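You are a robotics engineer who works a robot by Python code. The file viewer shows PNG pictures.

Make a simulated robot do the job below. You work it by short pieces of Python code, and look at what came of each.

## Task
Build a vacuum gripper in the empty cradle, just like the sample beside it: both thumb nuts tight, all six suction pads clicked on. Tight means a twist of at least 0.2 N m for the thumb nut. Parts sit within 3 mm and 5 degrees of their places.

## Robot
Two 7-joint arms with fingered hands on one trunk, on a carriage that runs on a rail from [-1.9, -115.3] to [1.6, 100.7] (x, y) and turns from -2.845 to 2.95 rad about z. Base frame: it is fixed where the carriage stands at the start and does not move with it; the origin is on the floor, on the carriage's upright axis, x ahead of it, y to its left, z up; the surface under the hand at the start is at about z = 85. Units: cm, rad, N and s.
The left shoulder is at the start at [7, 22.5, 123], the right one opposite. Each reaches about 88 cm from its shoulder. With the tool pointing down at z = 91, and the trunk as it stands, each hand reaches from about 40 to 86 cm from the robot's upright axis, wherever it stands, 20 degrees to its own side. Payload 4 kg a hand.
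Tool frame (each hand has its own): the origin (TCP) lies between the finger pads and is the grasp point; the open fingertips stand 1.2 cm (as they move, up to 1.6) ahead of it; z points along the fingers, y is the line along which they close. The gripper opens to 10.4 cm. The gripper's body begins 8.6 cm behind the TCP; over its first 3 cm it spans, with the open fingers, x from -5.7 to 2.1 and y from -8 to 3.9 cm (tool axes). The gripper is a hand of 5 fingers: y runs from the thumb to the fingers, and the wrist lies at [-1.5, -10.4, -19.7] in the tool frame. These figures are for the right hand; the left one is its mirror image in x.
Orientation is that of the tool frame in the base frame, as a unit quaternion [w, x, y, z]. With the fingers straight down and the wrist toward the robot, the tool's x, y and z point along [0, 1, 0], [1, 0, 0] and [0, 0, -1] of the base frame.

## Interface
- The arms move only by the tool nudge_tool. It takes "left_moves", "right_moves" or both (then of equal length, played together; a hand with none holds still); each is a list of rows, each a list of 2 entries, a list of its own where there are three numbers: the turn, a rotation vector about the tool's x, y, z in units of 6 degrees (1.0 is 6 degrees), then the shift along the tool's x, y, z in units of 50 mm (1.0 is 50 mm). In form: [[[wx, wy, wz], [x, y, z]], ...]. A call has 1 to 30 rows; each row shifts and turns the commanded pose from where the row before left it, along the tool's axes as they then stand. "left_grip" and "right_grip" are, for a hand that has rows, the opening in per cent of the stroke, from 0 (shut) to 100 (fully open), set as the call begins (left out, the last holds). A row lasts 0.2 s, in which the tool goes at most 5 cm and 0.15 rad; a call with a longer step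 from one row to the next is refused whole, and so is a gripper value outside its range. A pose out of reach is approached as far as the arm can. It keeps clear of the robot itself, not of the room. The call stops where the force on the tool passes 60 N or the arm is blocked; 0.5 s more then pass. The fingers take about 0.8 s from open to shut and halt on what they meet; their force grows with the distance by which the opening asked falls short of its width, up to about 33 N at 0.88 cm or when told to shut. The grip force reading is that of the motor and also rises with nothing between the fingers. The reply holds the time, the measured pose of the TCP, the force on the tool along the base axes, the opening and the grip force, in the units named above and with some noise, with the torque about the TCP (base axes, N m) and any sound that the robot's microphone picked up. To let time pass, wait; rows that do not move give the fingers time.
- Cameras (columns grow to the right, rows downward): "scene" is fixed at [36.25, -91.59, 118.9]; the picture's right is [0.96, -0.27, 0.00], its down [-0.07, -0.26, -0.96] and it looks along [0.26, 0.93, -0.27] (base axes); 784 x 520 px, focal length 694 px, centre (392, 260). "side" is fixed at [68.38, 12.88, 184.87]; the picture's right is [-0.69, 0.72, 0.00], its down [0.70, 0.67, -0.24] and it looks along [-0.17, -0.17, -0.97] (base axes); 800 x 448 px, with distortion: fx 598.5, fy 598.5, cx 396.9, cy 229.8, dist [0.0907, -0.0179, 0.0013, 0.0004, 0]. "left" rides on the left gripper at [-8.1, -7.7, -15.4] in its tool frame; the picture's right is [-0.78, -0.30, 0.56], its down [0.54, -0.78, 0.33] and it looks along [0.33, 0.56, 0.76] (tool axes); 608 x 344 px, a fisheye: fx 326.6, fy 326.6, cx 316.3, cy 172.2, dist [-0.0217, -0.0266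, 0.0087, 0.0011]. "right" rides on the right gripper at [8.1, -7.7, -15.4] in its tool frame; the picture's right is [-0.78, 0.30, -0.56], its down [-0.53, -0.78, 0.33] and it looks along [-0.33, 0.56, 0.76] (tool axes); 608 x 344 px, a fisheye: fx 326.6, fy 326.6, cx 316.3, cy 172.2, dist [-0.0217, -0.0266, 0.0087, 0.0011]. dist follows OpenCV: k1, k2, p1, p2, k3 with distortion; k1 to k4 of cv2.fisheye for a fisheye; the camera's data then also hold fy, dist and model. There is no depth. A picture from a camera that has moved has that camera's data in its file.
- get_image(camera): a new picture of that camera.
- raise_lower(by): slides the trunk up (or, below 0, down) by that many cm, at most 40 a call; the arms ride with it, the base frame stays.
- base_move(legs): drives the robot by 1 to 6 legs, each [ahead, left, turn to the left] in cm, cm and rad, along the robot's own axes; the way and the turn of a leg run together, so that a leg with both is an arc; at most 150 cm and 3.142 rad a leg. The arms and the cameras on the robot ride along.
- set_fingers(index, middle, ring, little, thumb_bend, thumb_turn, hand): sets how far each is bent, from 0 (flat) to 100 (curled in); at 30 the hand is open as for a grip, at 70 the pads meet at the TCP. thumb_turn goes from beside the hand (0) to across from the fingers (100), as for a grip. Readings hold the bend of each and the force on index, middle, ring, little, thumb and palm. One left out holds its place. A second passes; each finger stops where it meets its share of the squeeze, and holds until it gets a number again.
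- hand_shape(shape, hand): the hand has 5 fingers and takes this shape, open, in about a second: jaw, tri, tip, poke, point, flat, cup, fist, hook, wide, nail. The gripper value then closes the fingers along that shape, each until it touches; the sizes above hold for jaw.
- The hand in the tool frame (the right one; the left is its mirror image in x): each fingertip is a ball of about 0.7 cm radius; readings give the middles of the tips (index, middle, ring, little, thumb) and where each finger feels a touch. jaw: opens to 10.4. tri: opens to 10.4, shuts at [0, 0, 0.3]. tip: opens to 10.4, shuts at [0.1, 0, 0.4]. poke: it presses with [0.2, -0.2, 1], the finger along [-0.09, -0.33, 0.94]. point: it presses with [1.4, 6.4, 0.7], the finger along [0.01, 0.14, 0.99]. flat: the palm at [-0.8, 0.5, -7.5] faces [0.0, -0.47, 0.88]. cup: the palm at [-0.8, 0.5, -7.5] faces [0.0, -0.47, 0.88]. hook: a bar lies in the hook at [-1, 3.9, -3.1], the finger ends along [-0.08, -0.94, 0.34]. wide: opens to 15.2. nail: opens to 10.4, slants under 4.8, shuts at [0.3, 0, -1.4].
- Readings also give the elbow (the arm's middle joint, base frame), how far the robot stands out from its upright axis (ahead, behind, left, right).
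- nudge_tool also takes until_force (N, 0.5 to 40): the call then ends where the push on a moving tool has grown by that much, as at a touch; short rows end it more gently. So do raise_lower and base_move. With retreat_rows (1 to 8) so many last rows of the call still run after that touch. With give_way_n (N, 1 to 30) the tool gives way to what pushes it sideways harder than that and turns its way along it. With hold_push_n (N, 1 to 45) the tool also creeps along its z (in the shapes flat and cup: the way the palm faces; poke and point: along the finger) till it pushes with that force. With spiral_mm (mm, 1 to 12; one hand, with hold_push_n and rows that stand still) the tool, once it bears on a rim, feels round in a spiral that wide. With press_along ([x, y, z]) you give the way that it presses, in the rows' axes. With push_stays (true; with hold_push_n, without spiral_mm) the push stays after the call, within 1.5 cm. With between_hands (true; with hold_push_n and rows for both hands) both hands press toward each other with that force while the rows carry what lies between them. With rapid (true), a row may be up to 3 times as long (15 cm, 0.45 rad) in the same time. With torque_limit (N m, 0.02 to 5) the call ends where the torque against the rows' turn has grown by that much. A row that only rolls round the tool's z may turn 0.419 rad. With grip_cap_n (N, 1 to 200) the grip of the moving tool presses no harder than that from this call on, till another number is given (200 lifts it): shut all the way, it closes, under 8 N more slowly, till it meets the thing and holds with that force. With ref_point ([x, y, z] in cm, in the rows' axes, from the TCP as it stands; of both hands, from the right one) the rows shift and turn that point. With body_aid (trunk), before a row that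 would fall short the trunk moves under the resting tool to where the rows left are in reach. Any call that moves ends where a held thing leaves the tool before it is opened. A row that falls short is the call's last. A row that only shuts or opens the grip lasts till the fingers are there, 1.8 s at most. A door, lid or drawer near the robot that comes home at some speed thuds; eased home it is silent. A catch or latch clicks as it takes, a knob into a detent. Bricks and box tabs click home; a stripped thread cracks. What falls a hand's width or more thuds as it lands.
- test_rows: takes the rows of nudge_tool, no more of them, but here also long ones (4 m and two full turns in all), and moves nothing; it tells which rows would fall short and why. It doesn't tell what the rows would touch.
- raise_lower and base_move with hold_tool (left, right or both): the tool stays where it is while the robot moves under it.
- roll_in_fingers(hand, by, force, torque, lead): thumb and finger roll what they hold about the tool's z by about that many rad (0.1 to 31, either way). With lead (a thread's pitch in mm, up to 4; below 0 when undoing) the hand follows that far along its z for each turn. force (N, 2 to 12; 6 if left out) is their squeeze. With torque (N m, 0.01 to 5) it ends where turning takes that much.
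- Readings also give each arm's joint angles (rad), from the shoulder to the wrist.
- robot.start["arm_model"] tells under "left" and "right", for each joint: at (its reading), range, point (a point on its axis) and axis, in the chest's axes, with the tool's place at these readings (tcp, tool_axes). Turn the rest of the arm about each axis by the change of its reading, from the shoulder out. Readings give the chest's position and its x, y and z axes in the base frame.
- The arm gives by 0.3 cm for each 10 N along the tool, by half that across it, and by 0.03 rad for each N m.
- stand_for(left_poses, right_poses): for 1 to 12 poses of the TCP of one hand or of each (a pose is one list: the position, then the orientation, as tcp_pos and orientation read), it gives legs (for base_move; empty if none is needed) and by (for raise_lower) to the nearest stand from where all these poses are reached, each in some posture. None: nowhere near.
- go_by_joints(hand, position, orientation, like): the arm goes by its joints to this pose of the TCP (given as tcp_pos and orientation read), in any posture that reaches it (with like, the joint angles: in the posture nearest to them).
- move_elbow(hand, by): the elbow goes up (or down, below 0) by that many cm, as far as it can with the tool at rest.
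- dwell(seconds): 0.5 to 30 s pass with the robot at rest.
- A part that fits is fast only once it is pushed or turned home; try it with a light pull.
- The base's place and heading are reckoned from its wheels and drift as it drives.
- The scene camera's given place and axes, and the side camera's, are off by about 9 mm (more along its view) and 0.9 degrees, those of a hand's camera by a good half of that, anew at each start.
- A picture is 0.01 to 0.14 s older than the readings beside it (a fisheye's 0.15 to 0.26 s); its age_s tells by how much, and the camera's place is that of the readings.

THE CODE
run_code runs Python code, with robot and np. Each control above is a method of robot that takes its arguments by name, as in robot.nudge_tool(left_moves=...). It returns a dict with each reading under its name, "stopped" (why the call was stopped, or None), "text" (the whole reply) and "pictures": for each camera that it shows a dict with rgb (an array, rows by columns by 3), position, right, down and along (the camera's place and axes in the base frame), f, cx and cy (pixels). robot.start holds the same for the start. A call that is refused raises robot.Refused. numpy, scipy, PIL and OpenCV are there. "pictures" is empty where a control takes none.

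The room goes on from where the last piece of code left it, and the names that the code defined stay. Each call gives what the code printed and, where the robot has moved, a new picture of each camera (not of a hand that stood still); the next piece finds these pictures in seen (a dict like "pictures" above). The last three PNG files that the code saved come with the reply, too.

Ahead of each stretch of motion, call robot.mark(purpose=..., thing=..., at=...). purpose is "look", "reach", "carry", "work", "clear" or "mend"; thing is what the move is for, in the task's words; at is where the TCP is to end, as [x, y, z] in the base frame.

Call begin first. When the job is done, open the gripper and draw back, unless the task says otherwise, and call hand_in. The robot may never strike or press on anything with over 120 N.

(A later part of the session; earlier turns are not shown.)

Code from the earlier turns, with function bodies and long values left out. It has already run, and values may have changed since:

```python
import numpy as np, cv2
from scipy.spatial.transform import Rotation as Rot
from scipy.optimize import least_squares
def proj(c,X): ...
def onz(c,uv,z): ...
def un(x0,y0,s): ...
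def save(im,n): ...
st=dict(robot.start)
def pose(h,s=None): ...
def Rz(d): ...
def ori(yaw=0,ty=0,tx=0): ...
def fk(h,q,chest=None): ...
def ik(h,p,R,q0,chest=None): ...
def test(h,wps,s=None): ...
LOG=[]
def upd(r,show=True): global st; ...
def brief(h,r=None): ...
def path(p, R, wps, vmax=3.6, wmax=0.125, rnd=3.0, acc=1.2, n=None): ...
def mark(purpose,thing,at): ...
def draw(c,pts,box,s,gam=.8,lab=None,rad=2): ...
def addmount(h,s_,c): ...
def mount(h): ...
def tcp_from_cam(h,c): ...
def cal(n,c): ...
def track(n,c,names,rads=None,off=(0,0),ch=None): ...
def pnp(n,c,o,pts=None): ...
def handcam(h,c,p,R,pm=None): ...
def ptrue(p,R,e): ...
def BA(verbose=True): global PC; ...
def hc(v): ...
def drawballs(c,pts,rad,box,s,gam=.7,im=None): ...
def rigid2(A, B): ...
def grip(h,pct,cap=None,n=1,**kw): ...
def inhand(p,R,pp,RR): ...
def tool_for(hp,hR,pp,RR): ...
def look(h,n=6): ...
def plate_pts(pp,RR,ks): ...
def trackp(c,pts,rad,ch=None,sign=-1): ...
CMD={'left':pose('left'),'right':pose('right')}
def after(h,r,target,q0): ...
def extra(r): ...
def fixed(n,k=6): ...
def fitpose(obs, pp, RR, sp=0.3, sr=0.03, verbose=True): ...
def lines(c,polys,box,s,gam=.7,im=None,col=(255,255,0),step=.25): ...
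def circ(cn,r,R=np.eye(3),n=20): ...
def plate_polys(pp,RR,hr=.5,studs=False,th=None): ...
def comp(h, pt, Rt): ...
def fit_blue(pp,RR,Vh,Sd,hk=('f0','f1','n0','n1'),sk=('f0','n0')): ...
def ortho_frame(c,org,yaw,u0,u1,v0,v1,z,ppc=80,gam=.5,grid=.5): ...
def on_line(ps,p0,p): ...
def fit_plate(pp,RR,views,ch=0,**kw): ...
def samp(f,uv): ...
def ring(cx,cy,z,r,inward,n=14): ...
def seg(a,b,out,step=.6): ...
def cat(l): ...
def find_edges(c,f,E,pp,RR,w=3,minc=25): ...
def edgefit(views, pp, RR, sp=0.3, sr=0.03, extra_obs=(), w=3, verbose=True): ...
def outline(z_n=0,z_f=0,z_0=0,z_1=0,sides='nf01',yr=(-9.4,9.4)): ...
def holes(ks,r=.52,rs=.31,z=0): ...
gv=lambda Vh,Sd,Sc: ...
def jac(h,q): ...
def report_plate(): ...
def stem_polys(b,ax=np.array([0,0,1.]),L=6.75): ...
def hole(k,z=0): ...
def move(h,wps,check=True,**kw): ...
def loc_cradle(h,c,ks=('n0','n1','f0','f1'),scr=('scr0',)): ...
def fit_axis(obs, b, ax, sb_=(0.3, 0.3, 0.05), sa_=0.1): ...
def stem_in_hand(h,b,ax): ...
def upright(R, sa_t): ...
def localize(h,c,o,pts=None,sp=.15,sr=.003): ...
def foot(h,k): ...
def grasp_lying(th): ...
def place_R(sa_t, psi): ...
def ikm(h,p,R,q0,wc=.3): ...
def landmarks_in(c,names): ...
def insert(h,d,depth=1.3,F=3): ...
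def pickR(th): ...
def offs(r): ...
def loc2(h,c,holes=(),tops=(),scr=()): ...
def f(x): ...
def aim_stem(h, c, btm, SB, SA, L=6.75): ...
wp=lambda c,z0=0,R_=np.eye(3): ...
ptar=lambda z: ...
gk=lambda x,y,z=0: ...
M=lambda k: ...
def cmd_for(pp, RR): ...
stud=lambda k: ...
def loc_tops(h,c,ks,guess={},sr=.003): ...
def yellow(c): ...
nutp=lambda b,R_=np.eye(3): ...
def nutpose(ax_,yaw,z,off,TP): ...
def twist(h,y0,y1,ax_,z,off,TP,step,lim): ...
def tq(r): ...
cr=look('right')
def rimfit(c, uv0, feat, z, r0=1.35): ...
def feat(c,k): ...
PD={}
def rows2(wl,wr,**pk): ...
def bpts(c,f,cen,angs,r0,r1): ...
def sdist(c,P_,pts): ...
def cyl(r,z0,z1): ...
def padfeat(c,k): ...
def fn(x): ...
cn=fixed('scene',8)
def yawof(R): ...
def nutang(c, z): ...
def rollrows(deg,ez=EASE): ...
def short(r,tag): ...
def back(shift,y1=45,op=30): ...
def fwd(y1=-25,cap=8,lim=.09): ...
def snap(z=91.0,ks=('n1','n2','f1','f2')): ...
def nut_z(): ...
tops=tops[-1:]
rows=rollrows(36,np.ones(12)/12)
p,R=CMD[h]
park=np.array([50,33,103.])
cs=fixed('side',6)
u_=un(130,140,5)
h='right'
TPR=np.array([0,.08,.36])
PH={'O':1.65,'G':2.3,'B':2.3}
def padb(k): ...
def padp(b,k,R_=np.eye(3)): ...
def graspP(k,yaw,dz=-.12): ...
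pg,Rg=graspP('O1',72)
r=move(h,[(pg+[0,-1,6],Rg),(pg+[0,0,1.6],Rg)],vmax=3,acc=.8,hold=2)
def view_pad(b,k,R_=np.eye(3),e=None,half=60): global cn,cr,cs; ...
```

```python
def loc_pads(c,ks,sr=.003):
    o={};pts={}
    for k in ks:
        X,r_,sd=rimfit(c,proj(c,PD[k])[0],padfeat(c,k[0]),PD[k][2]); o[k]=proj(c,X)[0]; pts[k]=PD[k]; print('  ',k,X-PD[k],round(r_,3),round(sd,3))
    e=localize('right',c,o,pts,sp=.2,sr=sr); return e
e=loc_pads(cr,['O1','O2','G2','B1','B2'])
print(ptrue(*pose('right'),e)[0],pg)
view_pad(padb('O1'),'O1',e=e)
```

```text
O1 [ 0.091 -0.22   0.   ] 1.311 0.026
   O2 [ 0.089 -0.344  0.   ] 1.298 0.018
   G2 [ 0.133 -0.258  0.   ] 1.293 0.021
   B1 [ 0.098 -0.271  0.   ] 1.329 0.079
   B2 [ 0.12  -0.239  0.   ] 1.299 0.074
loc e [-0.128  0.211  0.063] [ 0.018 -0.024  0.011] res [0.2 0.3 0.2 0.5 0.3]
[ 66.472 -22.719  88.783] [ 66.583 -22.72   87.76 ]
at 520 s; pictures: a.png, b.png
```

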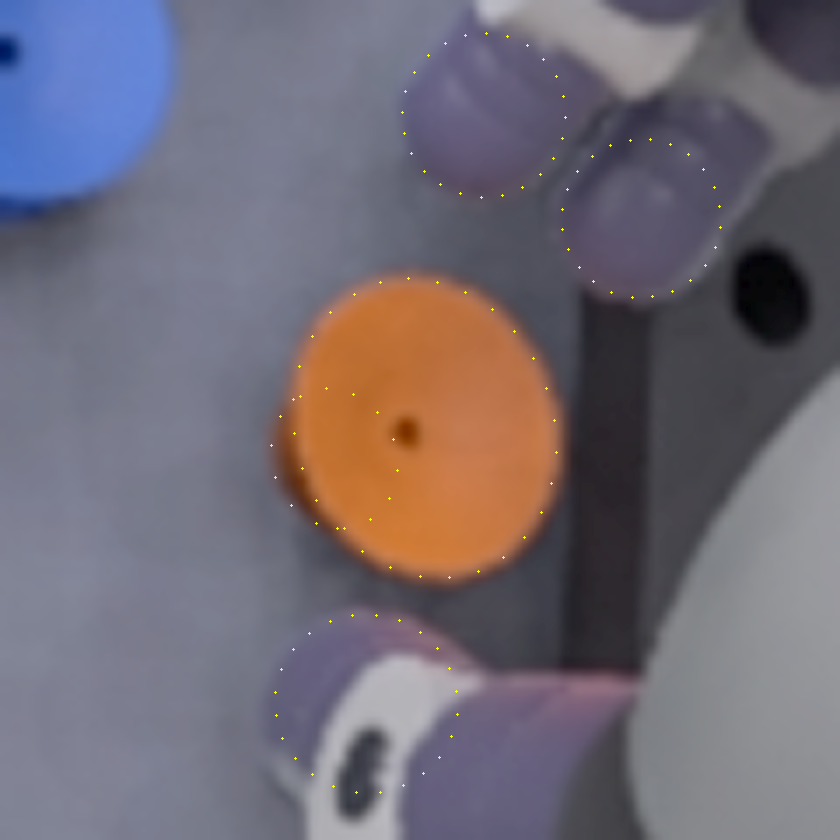

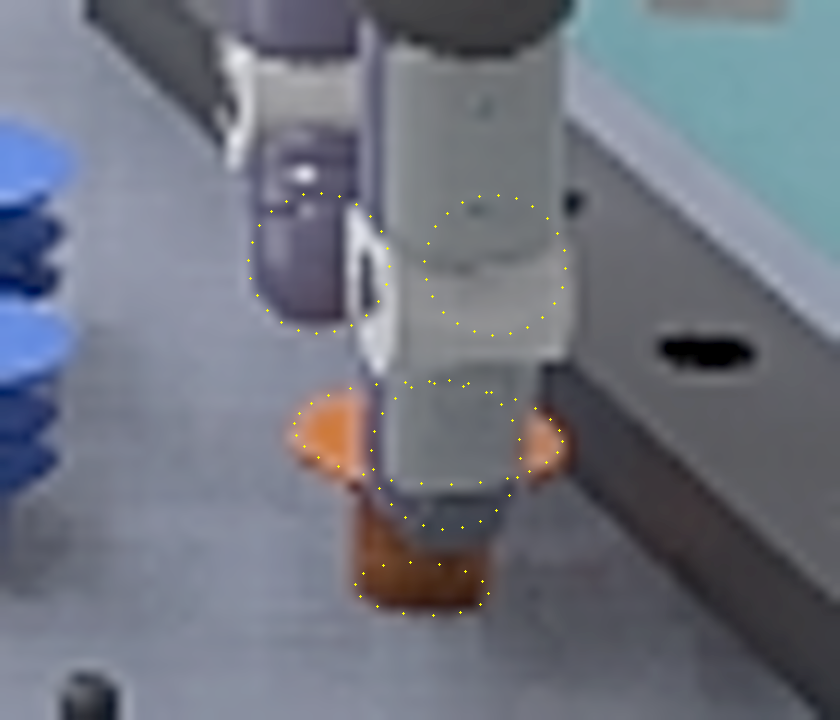

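```python
h='right'; pc_,Rc=CMD[h]; d=np.array([.11,0,-1.05])
r=move(h,[(pc_+d,Rc)],vmax=.5,acc=.3,until_force=3)
r=grip(h,0,cap=5,n=1); print(st.get('right_touch'))
cr=look('right',4); e=loc_pads(cr,['O2','G2','B1','B2']); print(ptrue(*pose('right'),e)[0],pg)
view_pad(padb('O1'),'O1',e=e)
```

```text
right t 521.5 stop: None pos [ 66.58 -22.8   87.83] rot(vs down,deg) [ 0.26   0.087 71.941] F [-0.8, -0.1, -0.2] T [0.03, -0.03, -0.03] w 3.51 gf 0.0
   tips [[0.81, 2.52, 0.45], [-0.95, 2.51, 0.43], [-2.57, -0.67, -5.59], [-3.57, -0.83, -6.2], [-0.01, -2.61, 0.36]] ff [0.1, 0.0, 0.0, 0.1, 0.0, 0.0] q [0.876, 0.337, -0.454, 0.717, 1.185, -1.325, -1.333] chest z 130.49
   err [-0.113 -0.08  -0.48 ] [ 0.149  0.208 -0.058]
right t 523.3 stop: stopped in row 1 (right hand): the held thing left the tool; the commanded pose is now the measured one pos [ 66.6  -22.83  87.85] rot(vs down,deg) [ 0.26   0.087 71.941] F [-0.1, 0.7, 0.5] T [0.01, 0.02, 0.02] w 1.47 gf 4.7
   tips [[0.9, 0.89, 0.32], [-0.99, 1.27, 0.29], [-2.47, -0.58, -6.35], [-3.65, -0.71, -6.83], [0.15, -1.16, 0.06]] ff [0.2, 0.3, 0.0, 0.1, 0.6, 0.1] q [0.876, 0.337, -0.454, 0.717, 1.185, -1.325, -1.332] chest z 130.49
[[0.65, 0.44, 0.27], None, None, None, [0.13, -0.77, 0.75]]
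   O2 [-0.007 -0.237  0.   ] 1.305 0.022
   G2 [ 0.042 -0.155  0.   ] 1.291 0.047
   B1 [ 0.017 -0.187  0.   ] 1.328 0.079
   B2 [ 0.043 -0.148  0.   ] 1.302 0.061
loc e [-0.018  0.186 -0.013] [ 0.049 -0.028  0.042] res [0.5 0.2 0.2 0.3]
[ 66.582 -22.644  87.837] [ 66.583 -22.72   87.76 ]
at 523 s; pictures: scene, right, side, a.png, b.png
```

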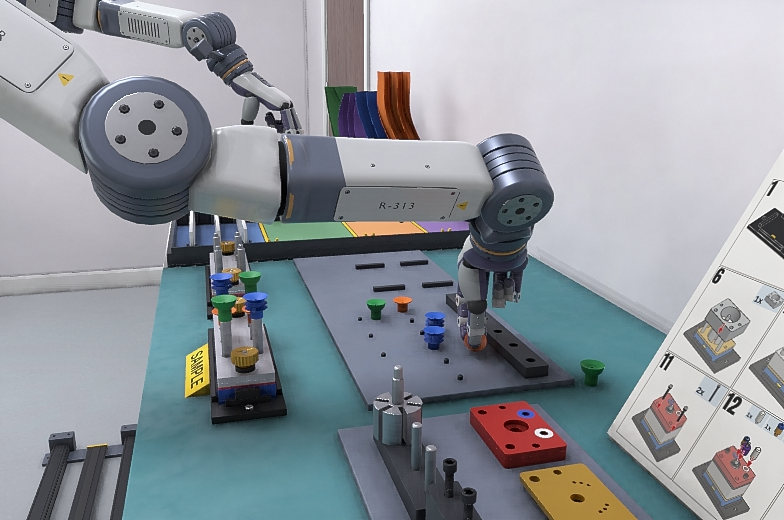

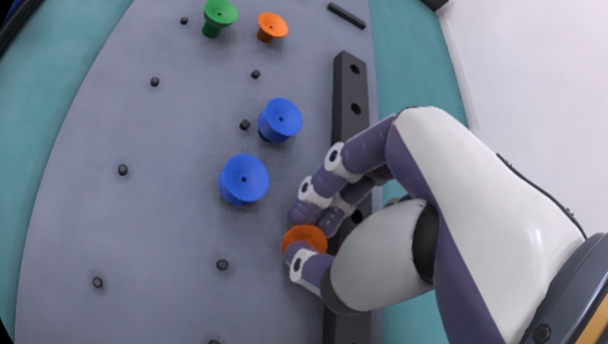

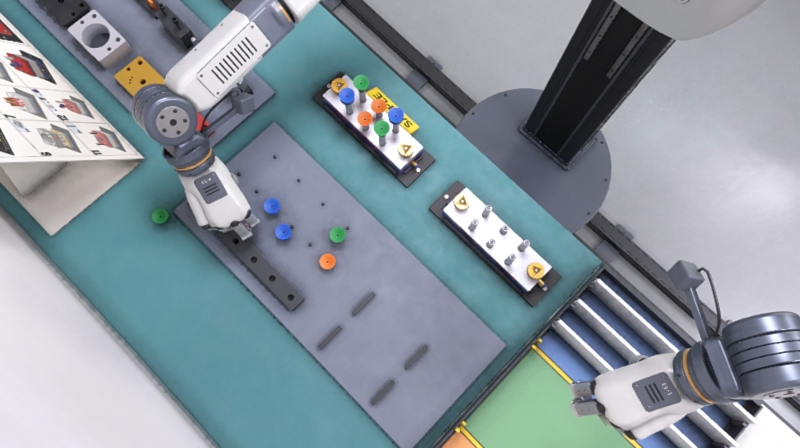

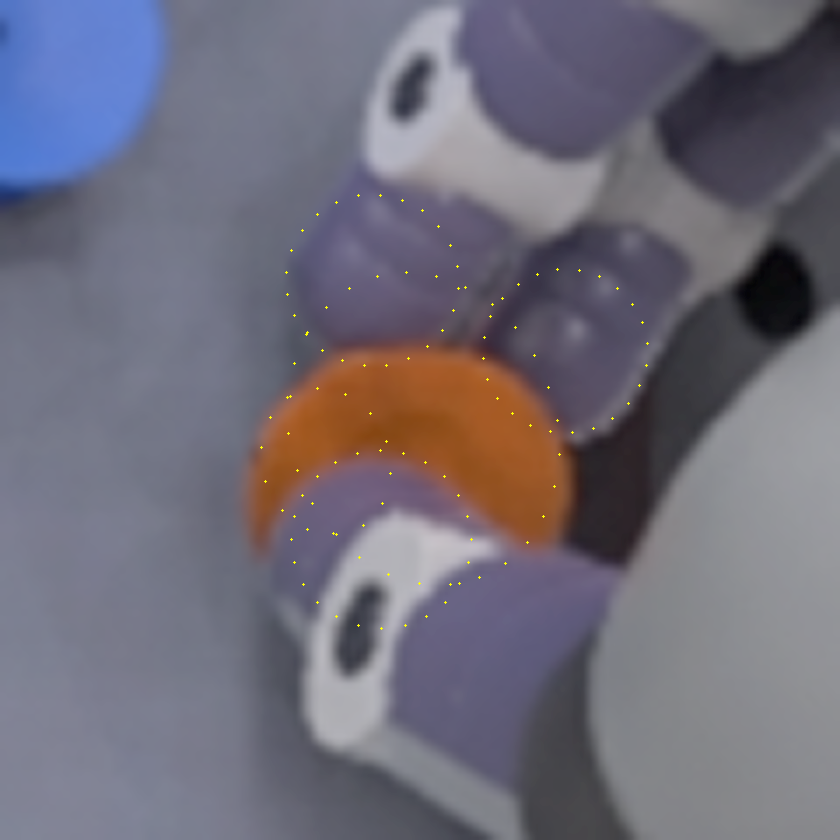

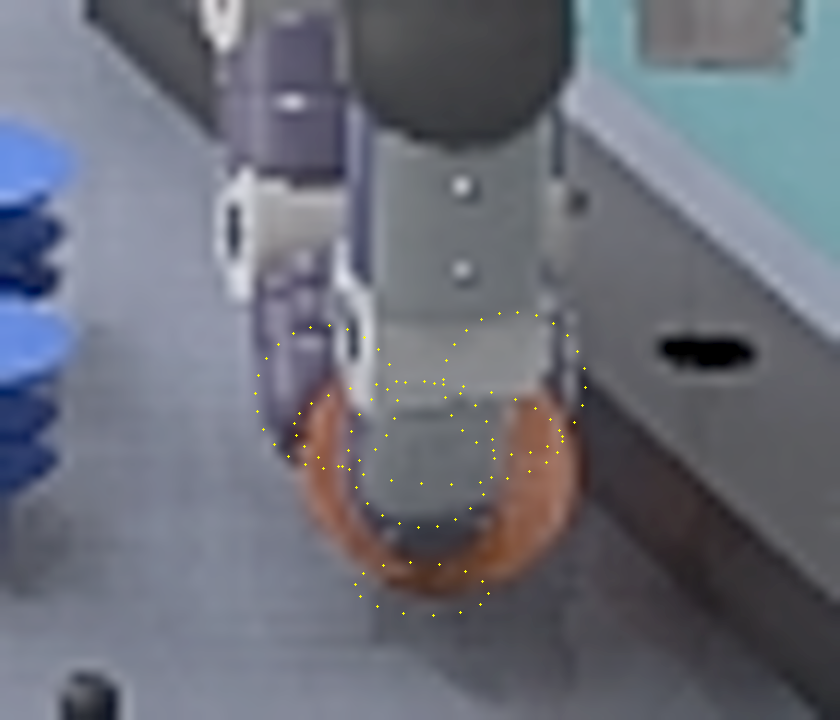

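```python
cr=look('right',10); cn=fixed('scene',12); e=loc_pads(cr,['O2','G2','B1','B2']); p,R=ptrue(*pose('right'),e); cr=handcam('right',cr,p,R)
uvr=proj(cr,PD['O1'])[0]; x0,y0=int(uvr[0])-60,int(uvr[1])-60; ua=un(x0,y0,7)
uvs=proj(cn,PD['O1'])[0]; x1,y1=int(uvs[0])-35,int(uvs[1])-35; ub=un(x1,y1,12)
bl=bpts(cr,padfeat(cr,'O'),ua(410,490),np.arange(165,375,7),12,30)
bs=bpts(cn,padfeat(cn,'O'),ub(440,470),np.arange(-30,215,8),7,16)
def axR(a):
    a=np.array(a,float)/np.linalg.norm(a); v=np.cross([0,0,1.],a); n=np.linalg.norm(v); return Rot.from_rotvec(v/(n+1e-12)*np.arctan2(n,a[2])).as_matrix()
def axv(t,az): return np.array([np.sin(t)*np.cos(az),np.sin(t)*np.sin(az),np.cos(t)])
rimP=cyl(1.3,-.08,0)
for t0 in (40,70,90):
    def fn(x):
        R_=axR(axv(x[3],x[4])); P_=x[:3]+rimP@R_.T
        return np.r_[sdist(cr,P_,bl)/.3,sdist(cn,P_,bs)/.3]
    s=least_squares(fn,np.r_[PD['O1']+[0,-.5,-.3],np.radians(t0),np.radians(252)],loss='soft_l1'); x=s.x; print(x[:3],np.degrees(x[3:]),s.cost)
    if t0==40 or s.cost<best[0]: best=(s.cost,x.copy())
x=best[1]; R_=axR(axv(x[3],x[4])); b=x[:3]-R_@[0,0,1.65]; print('neck foot',b,'lowest rim',(x[:3]+rimP@R_.T)[:,2].min(),'lowest neck',circ(b,.65,R_)[:,2].min())
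print('in tool: rim centre',R.T@(x[:3]-p),'axis',R.T@R_[:,2])
save(lines(cr,padp(b,'O',R_),(x0,y0,x0+120,y0+120),7),'a.png'); save(lines(cn,padp(b,'O',R_),(x1,y1,x1+70,y1+60),12),'b.png')
cs=fixed('side',6); save(lines(cs,padp(b,'O',R_),(215,190,285,250),12),'c.png')
```

```text
O2 [-0.007 -0.237  0.   ] 1.305 0.022
   G2 [ 0.042 -0.154  0.   ] 1.291 0.046
   B1 [ 0.018 -0.186  0.   ] 1.328 0.08
   B2 [ 0.042 -0.148  0.   ] 1.302 0.061
loc e [-0.019  0.185 -0.012] [ 0.05  -0.028  0.041] res [0.5 0.2 0.2 0.3]
[ 66.498 -23.206  87.452] [ 47.971 246.716] 19.669051645177316
[ 66.498 -23.206  87.451] [ 47.97  246.727] 19.669104771138258
[ 66.498 -23.207  87.452] [ 47.947 246.695] 19.669077243325457
neck foot [ 66.983 -22.081  86.347] lowest rim 86.43240534811022 lowest neck 85.86605829047056
in tool: rim centre [-0.096 -0.56   0.385] axis [ 0.071 -0.738 -0.671]
at 523 s; pictures: a.png, b.png, c.png
```

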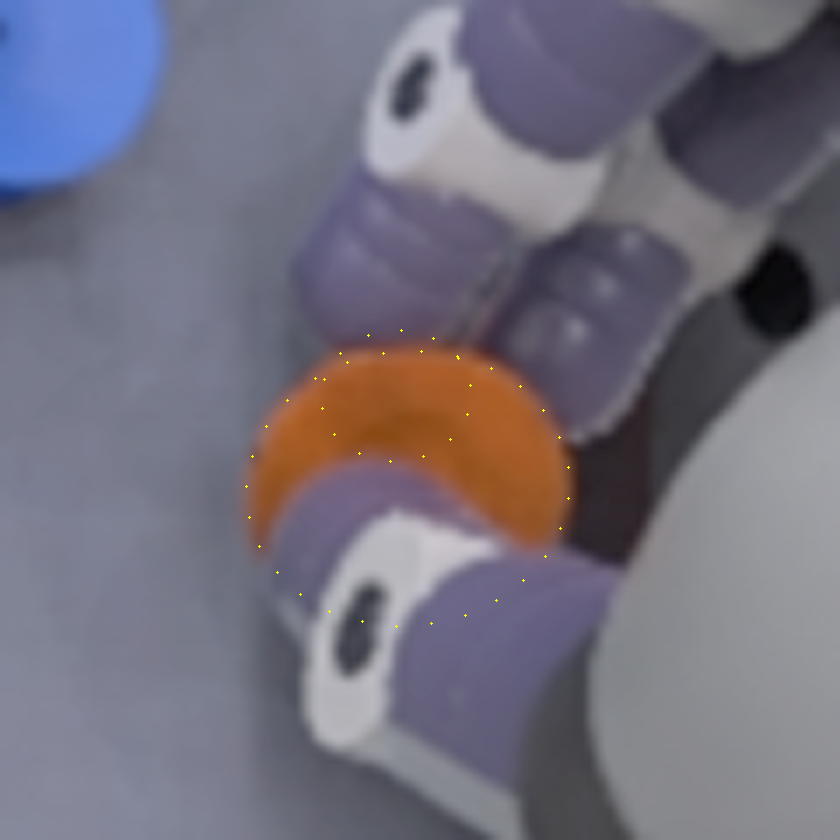

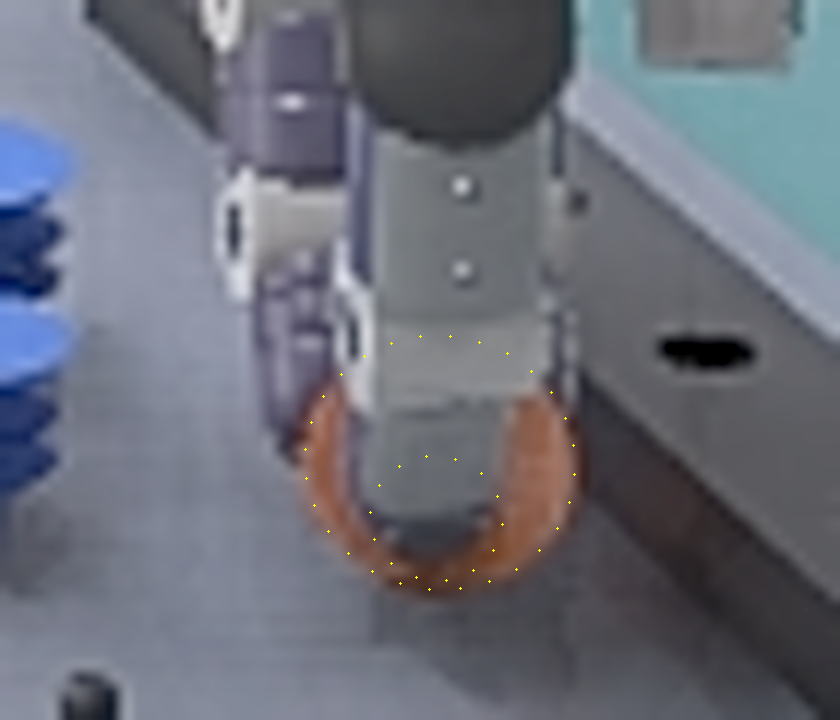

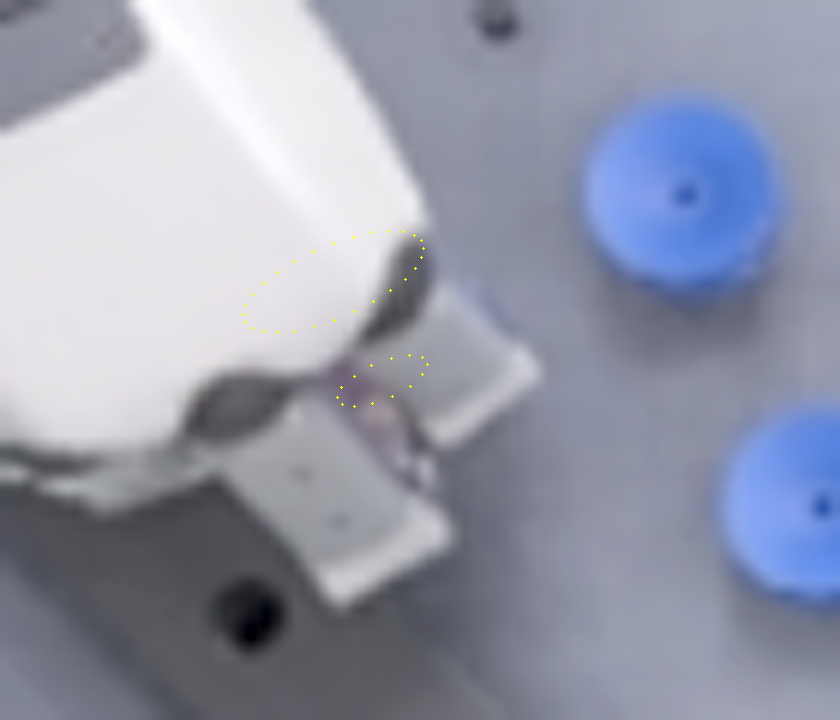

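```python
h='right'; CMD[h]=pose(h); pc_,Rc=CMD[h]; p_start=ptrue(*pose(h),e)[0]
dy=np.array([np.cos(np.radians(67)),np.sin(np.radians(67)),0]); ez=np.array([0,0,1.])
mark('mend','suction pad',pc_+2*dy+1.5*ez)
r=move(h,[(pc_+.5*dy+.62*ez,Rc)],vmax=.3,acc=.4,hold=1)
def fit_tilted(x_init,angs_r=np.arange(165,375,7),angs_s=np.arange(-30,215,8)):
    global cr,cn,e
    cr=look('right',6); cn=fixed('scene',8); e=loc_pads(cr,['O2','G2','B1','B2']); p,R=ptrue(*pose('right'),e); cr=handcam('right',cr,p,R)
    print('hand moved',p-p_start,(p-p_start)@dy)
    R_=axR(axv(x_init[3],x_init[4])); b=x_init[:3]-R_@[0,0,1.65]
    uvr=proj(cr,x_init[:3])[0]; x0,y0=int(uvr[0])-60,int(uvr[1])-60
    save(lines(cr,padp(b,'O',R_),(x0,y0,x0+120,y0+120),7),'a.png'); save(lines(cn,padp(b,'O',R_),(x1,y1,x1+70,y1+60),12),'b.png')
xt=x.copy(); fit_tilted(xt); print(st.get('right_touch'))
```

```text
right t 524.5 stop: stopped in row 4 (right hand): the held thing left the tool; the commanded pose is now the measured one pos [ 66.59 -22.56  88.29] rot(vs down,deg) [ 0.26   0.087 71.941] F [0.7, 0.3, 1.6] T [-0.03, 0.02, 0.02] w 0.02 gf 1.4
   tips [[0.86, 0.49, 0.53], [-0.92, 0.75, 0.43], [-2.55, -0.68, -5.45], [-3.6, -0.86, -6.21], [0.02, -1.05, 0.36]] ff [0.4, 1.1, 0.0, 0.0, 1.4, 0.0] q [0.878, 0.337, -0.454, 0.73, 1.183, -1.328, -1.319] chest z 130.5
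   err [-0.205 -0.19  -0.18 ] [0. 0. 0.]
   > stopped in row 4 (right hand): the held thing left the tool; the commanded pose is now the measured one
   O2 [-0.042 -0.135  0.   ] 1.314 0.023
   G2 [-0.033 -0.055  0.   ] 1.308 0.024
   B1 [-0.028 -0.168  0.   ] 1.326 0.092
   B2 [ 0.008 -0.12   0.   ] 1.314 0.061
loc e [ 0.058  0.21  -0.101] [ 0.026 -0.063  0.047] res [0.4 0.2 0.1 0.2]
hand moved [0.067 0.295 0.352] 0.29738826255940637
[[0.56, -0.07, 0.61], [-0.51, 0.47, 1.2], None, None, [0.02, -0.63, 0.79]]
at 524 s; pictures: scene, right, side, a.png, b.png
```

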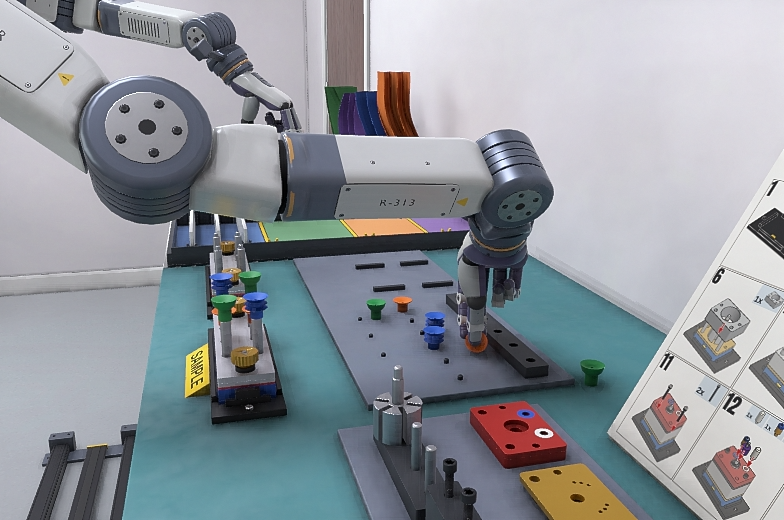

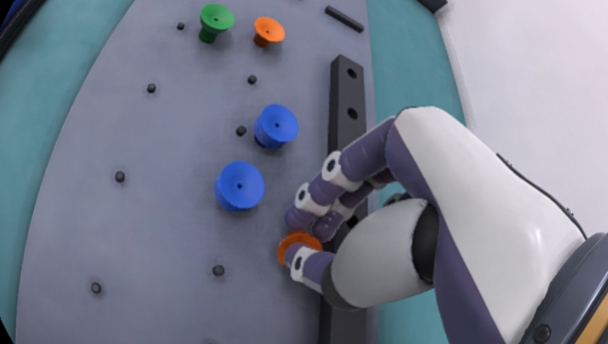

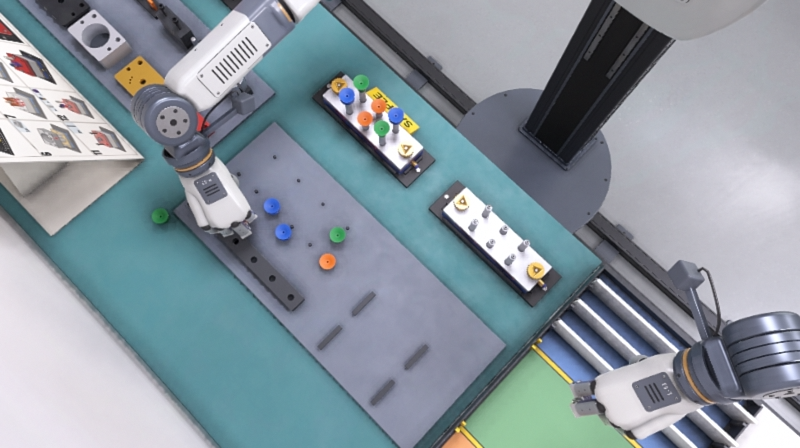

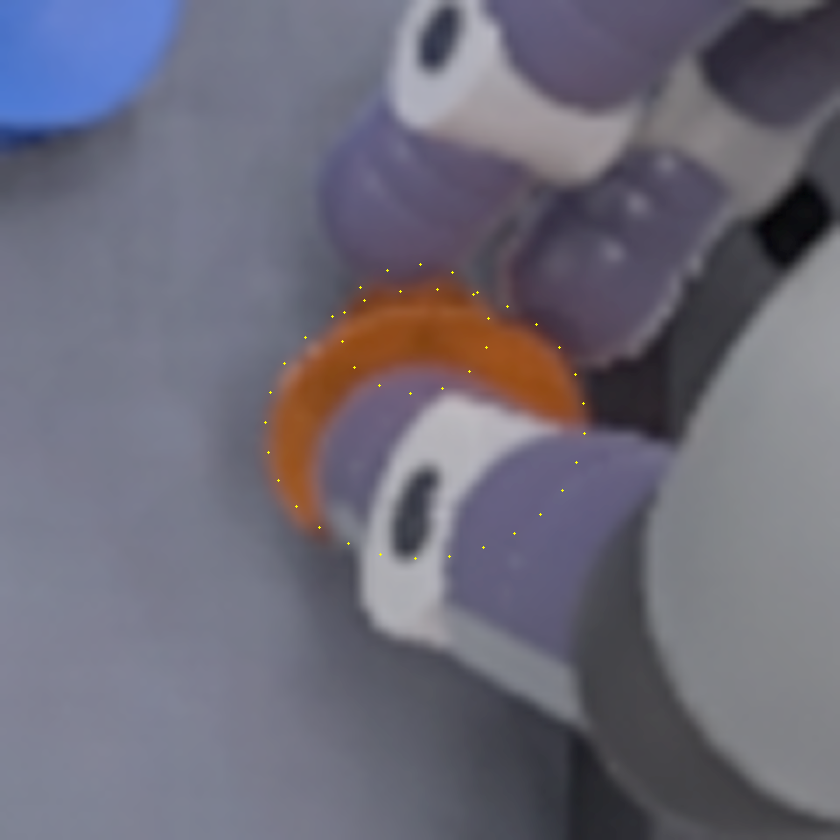

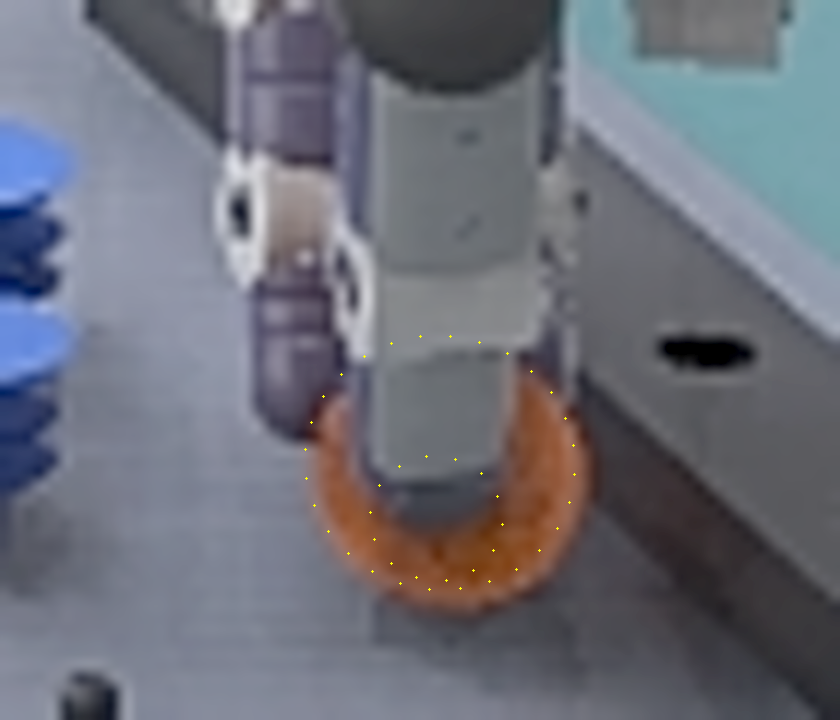

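```python
brief('right'); print(CMD['right'][0])
cr=look('right',10); cn=fixed('scene',12); e=loc_pads(cr,['O2','G2','B1','B2']); p,R=ptrue(*pose('right'),e); cr=handcam('right',cr,p,R)
uvr=proj(cr,xt[:3])[0]; x0,y0=int(uvr[0])-60,int(uvr[1])-60; ua=un(x0,y0,7); ub=un(x1,y1,12)
bl=bpts(cr,padfeat(cr,'O'),ua(425,440),np.r_[np.arange(145,235,6),np.arange(305,350,6)],14,30)
bs=bpts(cn,padfeat(cn,'O'),ub(450,480),np.arange(-45,215,8),7,16)
def fn(x):
    R_=axR(axv(x[3],x[4])); P_=x[:3]+rimP@R_.T; b=x[:3]-R_@[0,0,1.65]
    return np.r_[sdist(cr,P_,bl)/.3,sdist(cn,P_,bs)/.3,(circ(b,.65,R_,48)[:,2].min()-85.87)/.05]
s=least_squares(fn,xt,loss='soft_l1'); x=s.x; print(x[:3],np.degrees(x[3:]),s.cost)
R_=axR(axv(x[3],x[4])); b=x[:3]-R_@[0,0,1.65]; nk=circ(b,.65,R_,48); piv=nk[nk[:,2].argmin()]
print('neck foot',b,'lowest rim',(x[:3]+rimP@R_.T)[:,2].min(),'pivot',piv)
print('in tool: rim centre',R.T@(x[:3]-p),'axis',R.T@R_[:,2],'pivot',R.T@(piv-p))
tw=p+np.array(st['right_fingertips'])[[0,1,4]]@R.T
print('balls in pad frame',[(np.round(R_.T@(t-b),2)) for t in tw]); print('touch in pad frame',[np.round(R_.T@(p+R@np.array(t)-b),2) for t in st['right_touch'] if t])
im=lines(cr,padp(b,'O',R_),(x0,y0,x0+120,y0+120),7); save(drawballs(cr,tw,.7,(x0,y0,x0+120,y0+120),7,im=im),'a.png'); save(lines(cn,padp(b,'O',R_),(x1,y1,x1+70,y1+60),12),'b.png')
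```

```text
right t 524.5 stop: stopped in row 4 (right hand): the held thing left the tool; the commanded pose is now the measured one pos [ 66.59 -22.56  88.29] rot(vs down,deg) [ 0.26   0.087 71.941] F [0.7, 0.3, 1.6] T [-0.03, 0.02, 0.02] w 0.02 gf 1.4
   tips [[0.86, 0.49, 0.53], [-0.92, 0.75, 0.43], [-2.55, -0.68, -5.45], [-3.6, -0.86, -6.21], [0.02, -1.05, 0.36]] ff [0.4, 1.1, 0.0, 0.0, 1.4, 0.0] q [0.878, 0.337, -0.454, 0.73, 1.183, -1.328, -1.319] chest z 130.5
[ 66.59 -22.56  88.29]
   O2 [-0.042 -0.135  0.   ] 1.315 0.023
   G2 [-0.033 -0.055  0.   ] 1.308 0.024
   B1 [-0.029 -0.168  0.   ] 1.326 0.092
   B2 [ 0.008 -0.119  0.   ] 1.314 0.061
loc e [ 0.058  0.209 -0.1  ] [ 0.027 -0.062  0.048] res [0.4 0.2 0.1 0.2]
[ 66.563 -23.309  87.374] [ 50.495 250.746] 13.875347931149792
neck foot [ 66.983 -22.108  86.324] lowest rim 86.32129194250628 pivot [ 66.812 -22.485  85.823]
in tool: rim centre [-0.218 -0.94   0.813] axis [ 0.019 -0.77  -0.638] pivot [-0.205 -0.082  2.366]
balls in pad frame [array([-0.68,  1.42,  0.75]), array([1.08, 1.08, 0.58]), array([-0.13,  0.34,  2.03])]
touch in pad frame [array([-0.52,  0.93,  1.12]), array([0.44, 0.48, 0.31]), array([-0.16,  0.28,  1.43])]
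at 524 s; pictures: a.png, b.png
```

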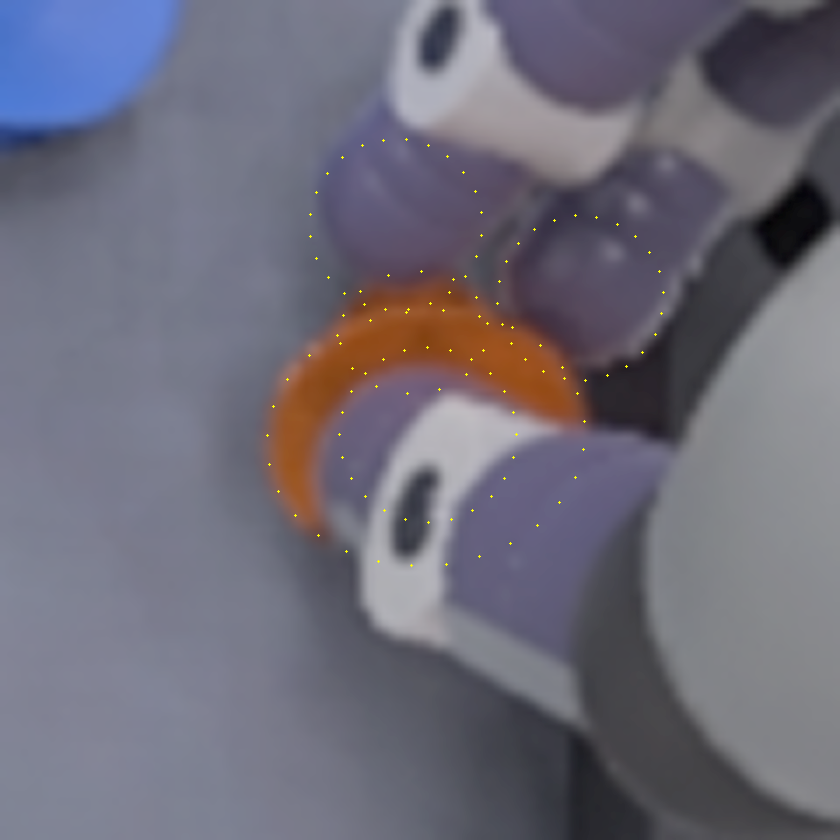

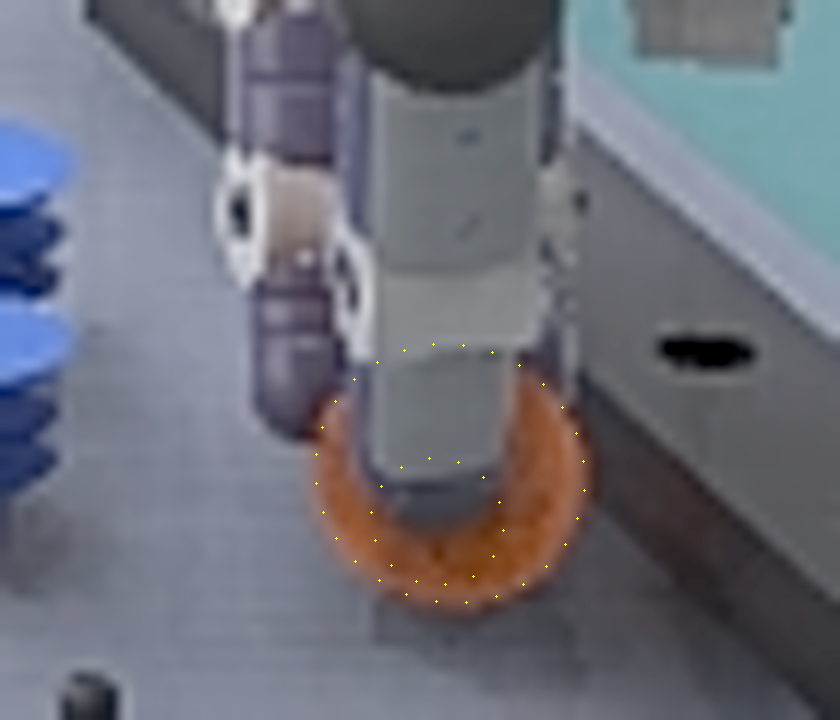

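```python
print(st['right_bend'])
for l in LOG[-6:]: print(l['right_bend'],l['right_width'],l['right_fingertips'][:2])
```

```text
[68.0, 69.0, 95.0, 96.0, 68.0, 100.0]
[56.0, 56.0, 95.0, 96.0, 56.0, 100.0] 3.51 [[0.81, 2.52, 0.45], [-0.95, 2.51, 0.43]]
[56.0, 56.0, 95.0, 96.0, 56.0, 100.0] 3.51 [[0.81, 2.52, 0.45], [-0.95, 2.51, 0.43]]
[56.0, 56.0, 95.0, 96.0, 56.0, 100.0] 3.51 [[0.81, 2.52, 0.45], [-0.95, 2.51, 0.43]]
[56.0, 56.0, 95.0, 96.0, 56.0, 100.0] 3.51 [[0.81, 2.52, 0.45], [-0.95, 2.51, 0.43]]
[69.0, 67.0, 100.0, 100.0, 64.0, 100.0] 1.47 [[0.9, 0.89, 0.32], [-0.99, 1.27, 0.29]]
[68.0, 69.0, 95.0, 96.0, 68.0, 100.0] 0.02 [[0.86, 0.49, 0.53], [-0.92, 0.75, 0.43]]
at 524 s; pictures: none, as the robot has not moved
```

```python
h='right'
mark('mend','suction pad',pose(h)[0])
r=upd(robot.set_fingers(index=58,middle=58,hand='right')); brief(h); print(r.get('right_touch'),r['right_bend'])
xt=x.copy(); p_start=p.copy(); fit_tilted(xt)
```

```text
right t 525.8 stop: None pos [ 66.56 -22.59  88.26] rot(vs down,deg) [ 0.26   0.087 71.941] F [-0.4, -1.3, 1.7] T [-0.03, 0.04, 0.01] w 0.59 gf 0.4
   tips [[0.79, 0.68, 0.45], [-0.93, 1.31, 0.43], [-2.55, -0.68, -5.45], [-3.6, -0.86, -6.21], [-0.02, -1.18, 0.33]] ff [0.0, 0.0, 0.0, 0.1, 1.3, 0.0] q [0.878, 0.337, -0.454, 0.73, 1.182, -1.328, -1.319] chest z 130.49
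[None, None, None, None, [0.0, -0.55, 0.71]] [68.0, 65.0, 95.0, 96.0, 68.0, 100.0]
   O2 [-0.062 -0.133  0.   ] 1.315 0.018
   G2 [-0.038 -0.051  0.   ] 1.304 0.023
   B1 [-0.038 -0.14   0.   ] 1.324 0.083
   B2 [-0.009 -0.092  0.   ] 1.31 0.061
loc e [ 0.06   0.167 -0.076] [ 0.037 -0.051  0.032] res [0.5 0.2 0.1 0.2]
hand moved [-0.028 -0.072 -0.006] -0.07737074193188587
at 526 s; pictures: scene, right, side, a.png, b.png
```

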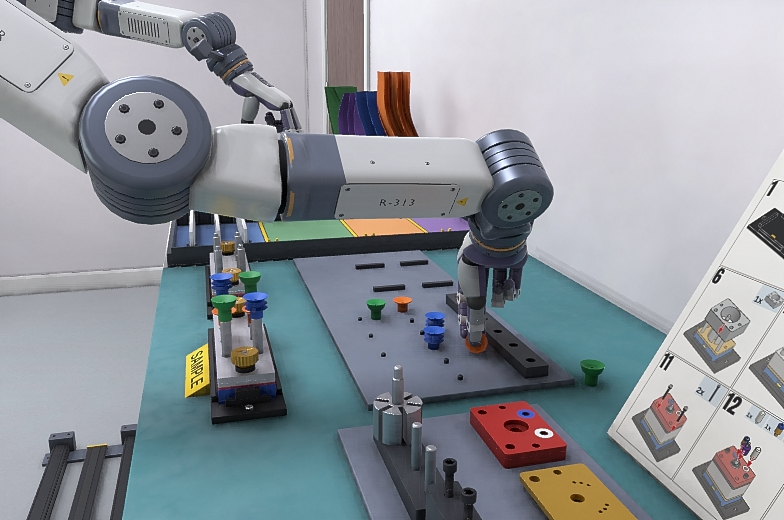

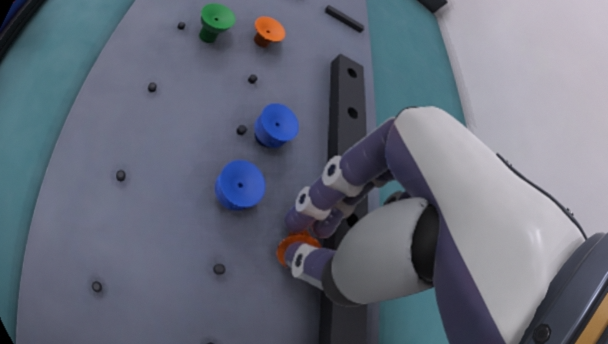

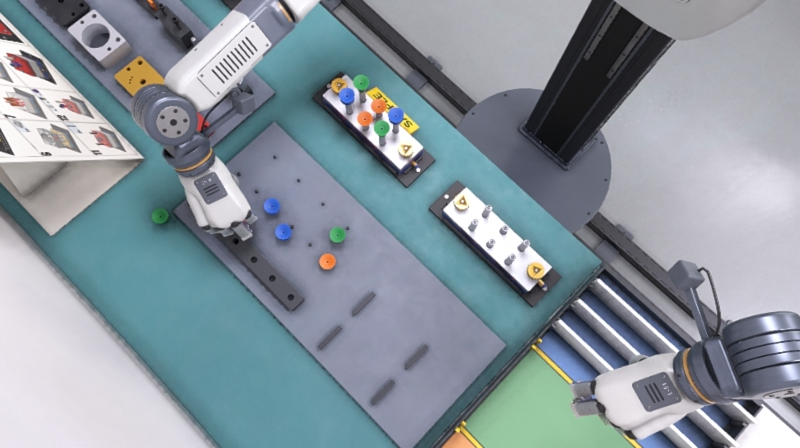

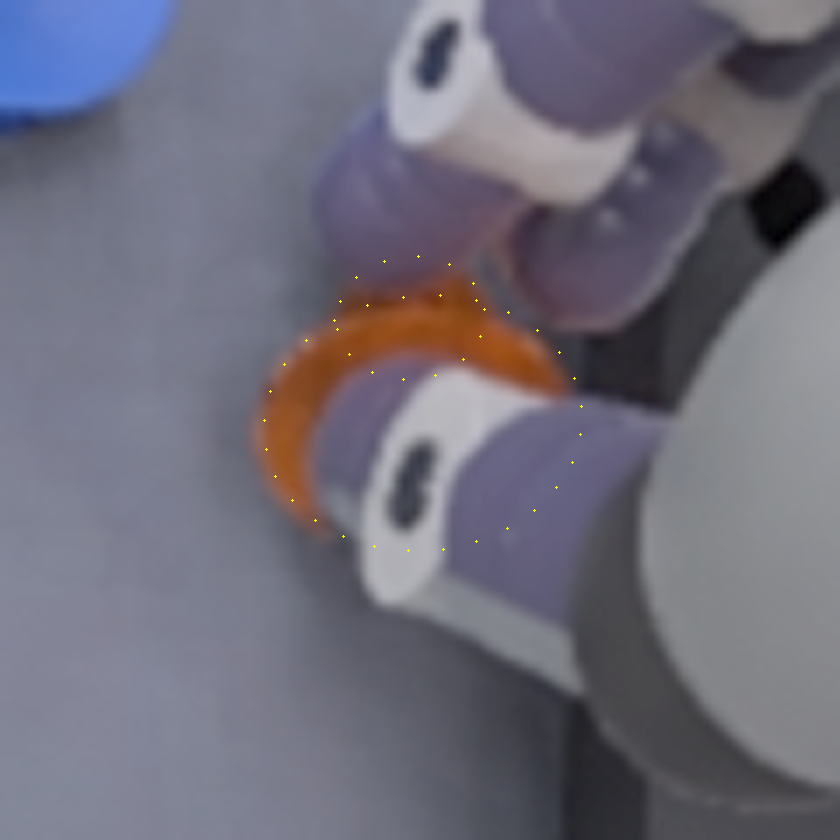

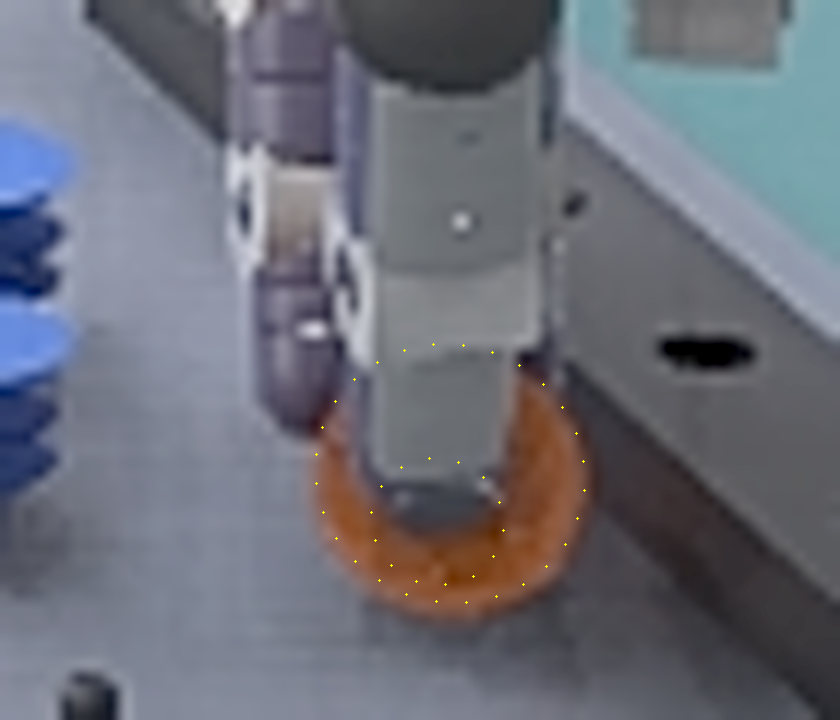

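```python
r=upd(robot.set_fingers(index=53,middle=55,hand='right')); brief(h); print(r.get('right_touch'),r['right_bend']); extra(r)
fit_tilted(xt)
```

```text
right t 527.3 stop: None pos [ 66.56 -22.58  88.26] rot(vs down,deg) [ 0.26   0.087 71.941] F [-0.2, 0.3, 0.5] T [-0.03, 0.02, -0.02] w 1.19 gf 0.8
   tips [[0.63, 1.6, 0.51], [-1.05, 2.08, 0.42], [-2.55, -0.68, -5.45], [-3.6, -0.86, -6.21], [-0.02, -1.06, 0.33]] ff [0.1, 0.0, 0.0, 0.1, 1.1, 0.0] q [0.878, 0.337, -0.454, 0.73, 1.182, -1.328, -1.319] chest z 130.49
[None, None, None, None, [-0.01, -0.59, 0.75]] [63.0, 59.0, 95.0, 96.0, 67.0, 100.0]
   > left_mean force: [-0.02, 0.08, 0.04]
   > right_mean force: [-0.32, -0.61, 0.99]
   O2 [-0.075 -0.164  0.   ] 1.31 0.022
   G2 [-0.04 -0.07  0.  ] 1.304 0.023
   B1 [-0.043 -0.151  0.   ] 1.324 0.096
   B2 [-0.02  -0.109  0.   ] 1.312 0.059
loc e [ 0.061  0.172 -0.062] [ 0.04  -0.06   0.028] res [0.6 0.2 0.1 0.2]
hand moved [-0.027 -0.057  0.009] -0.06310388550740678
at 527 s; pictures: scene, right, side, a.png, b.png
```

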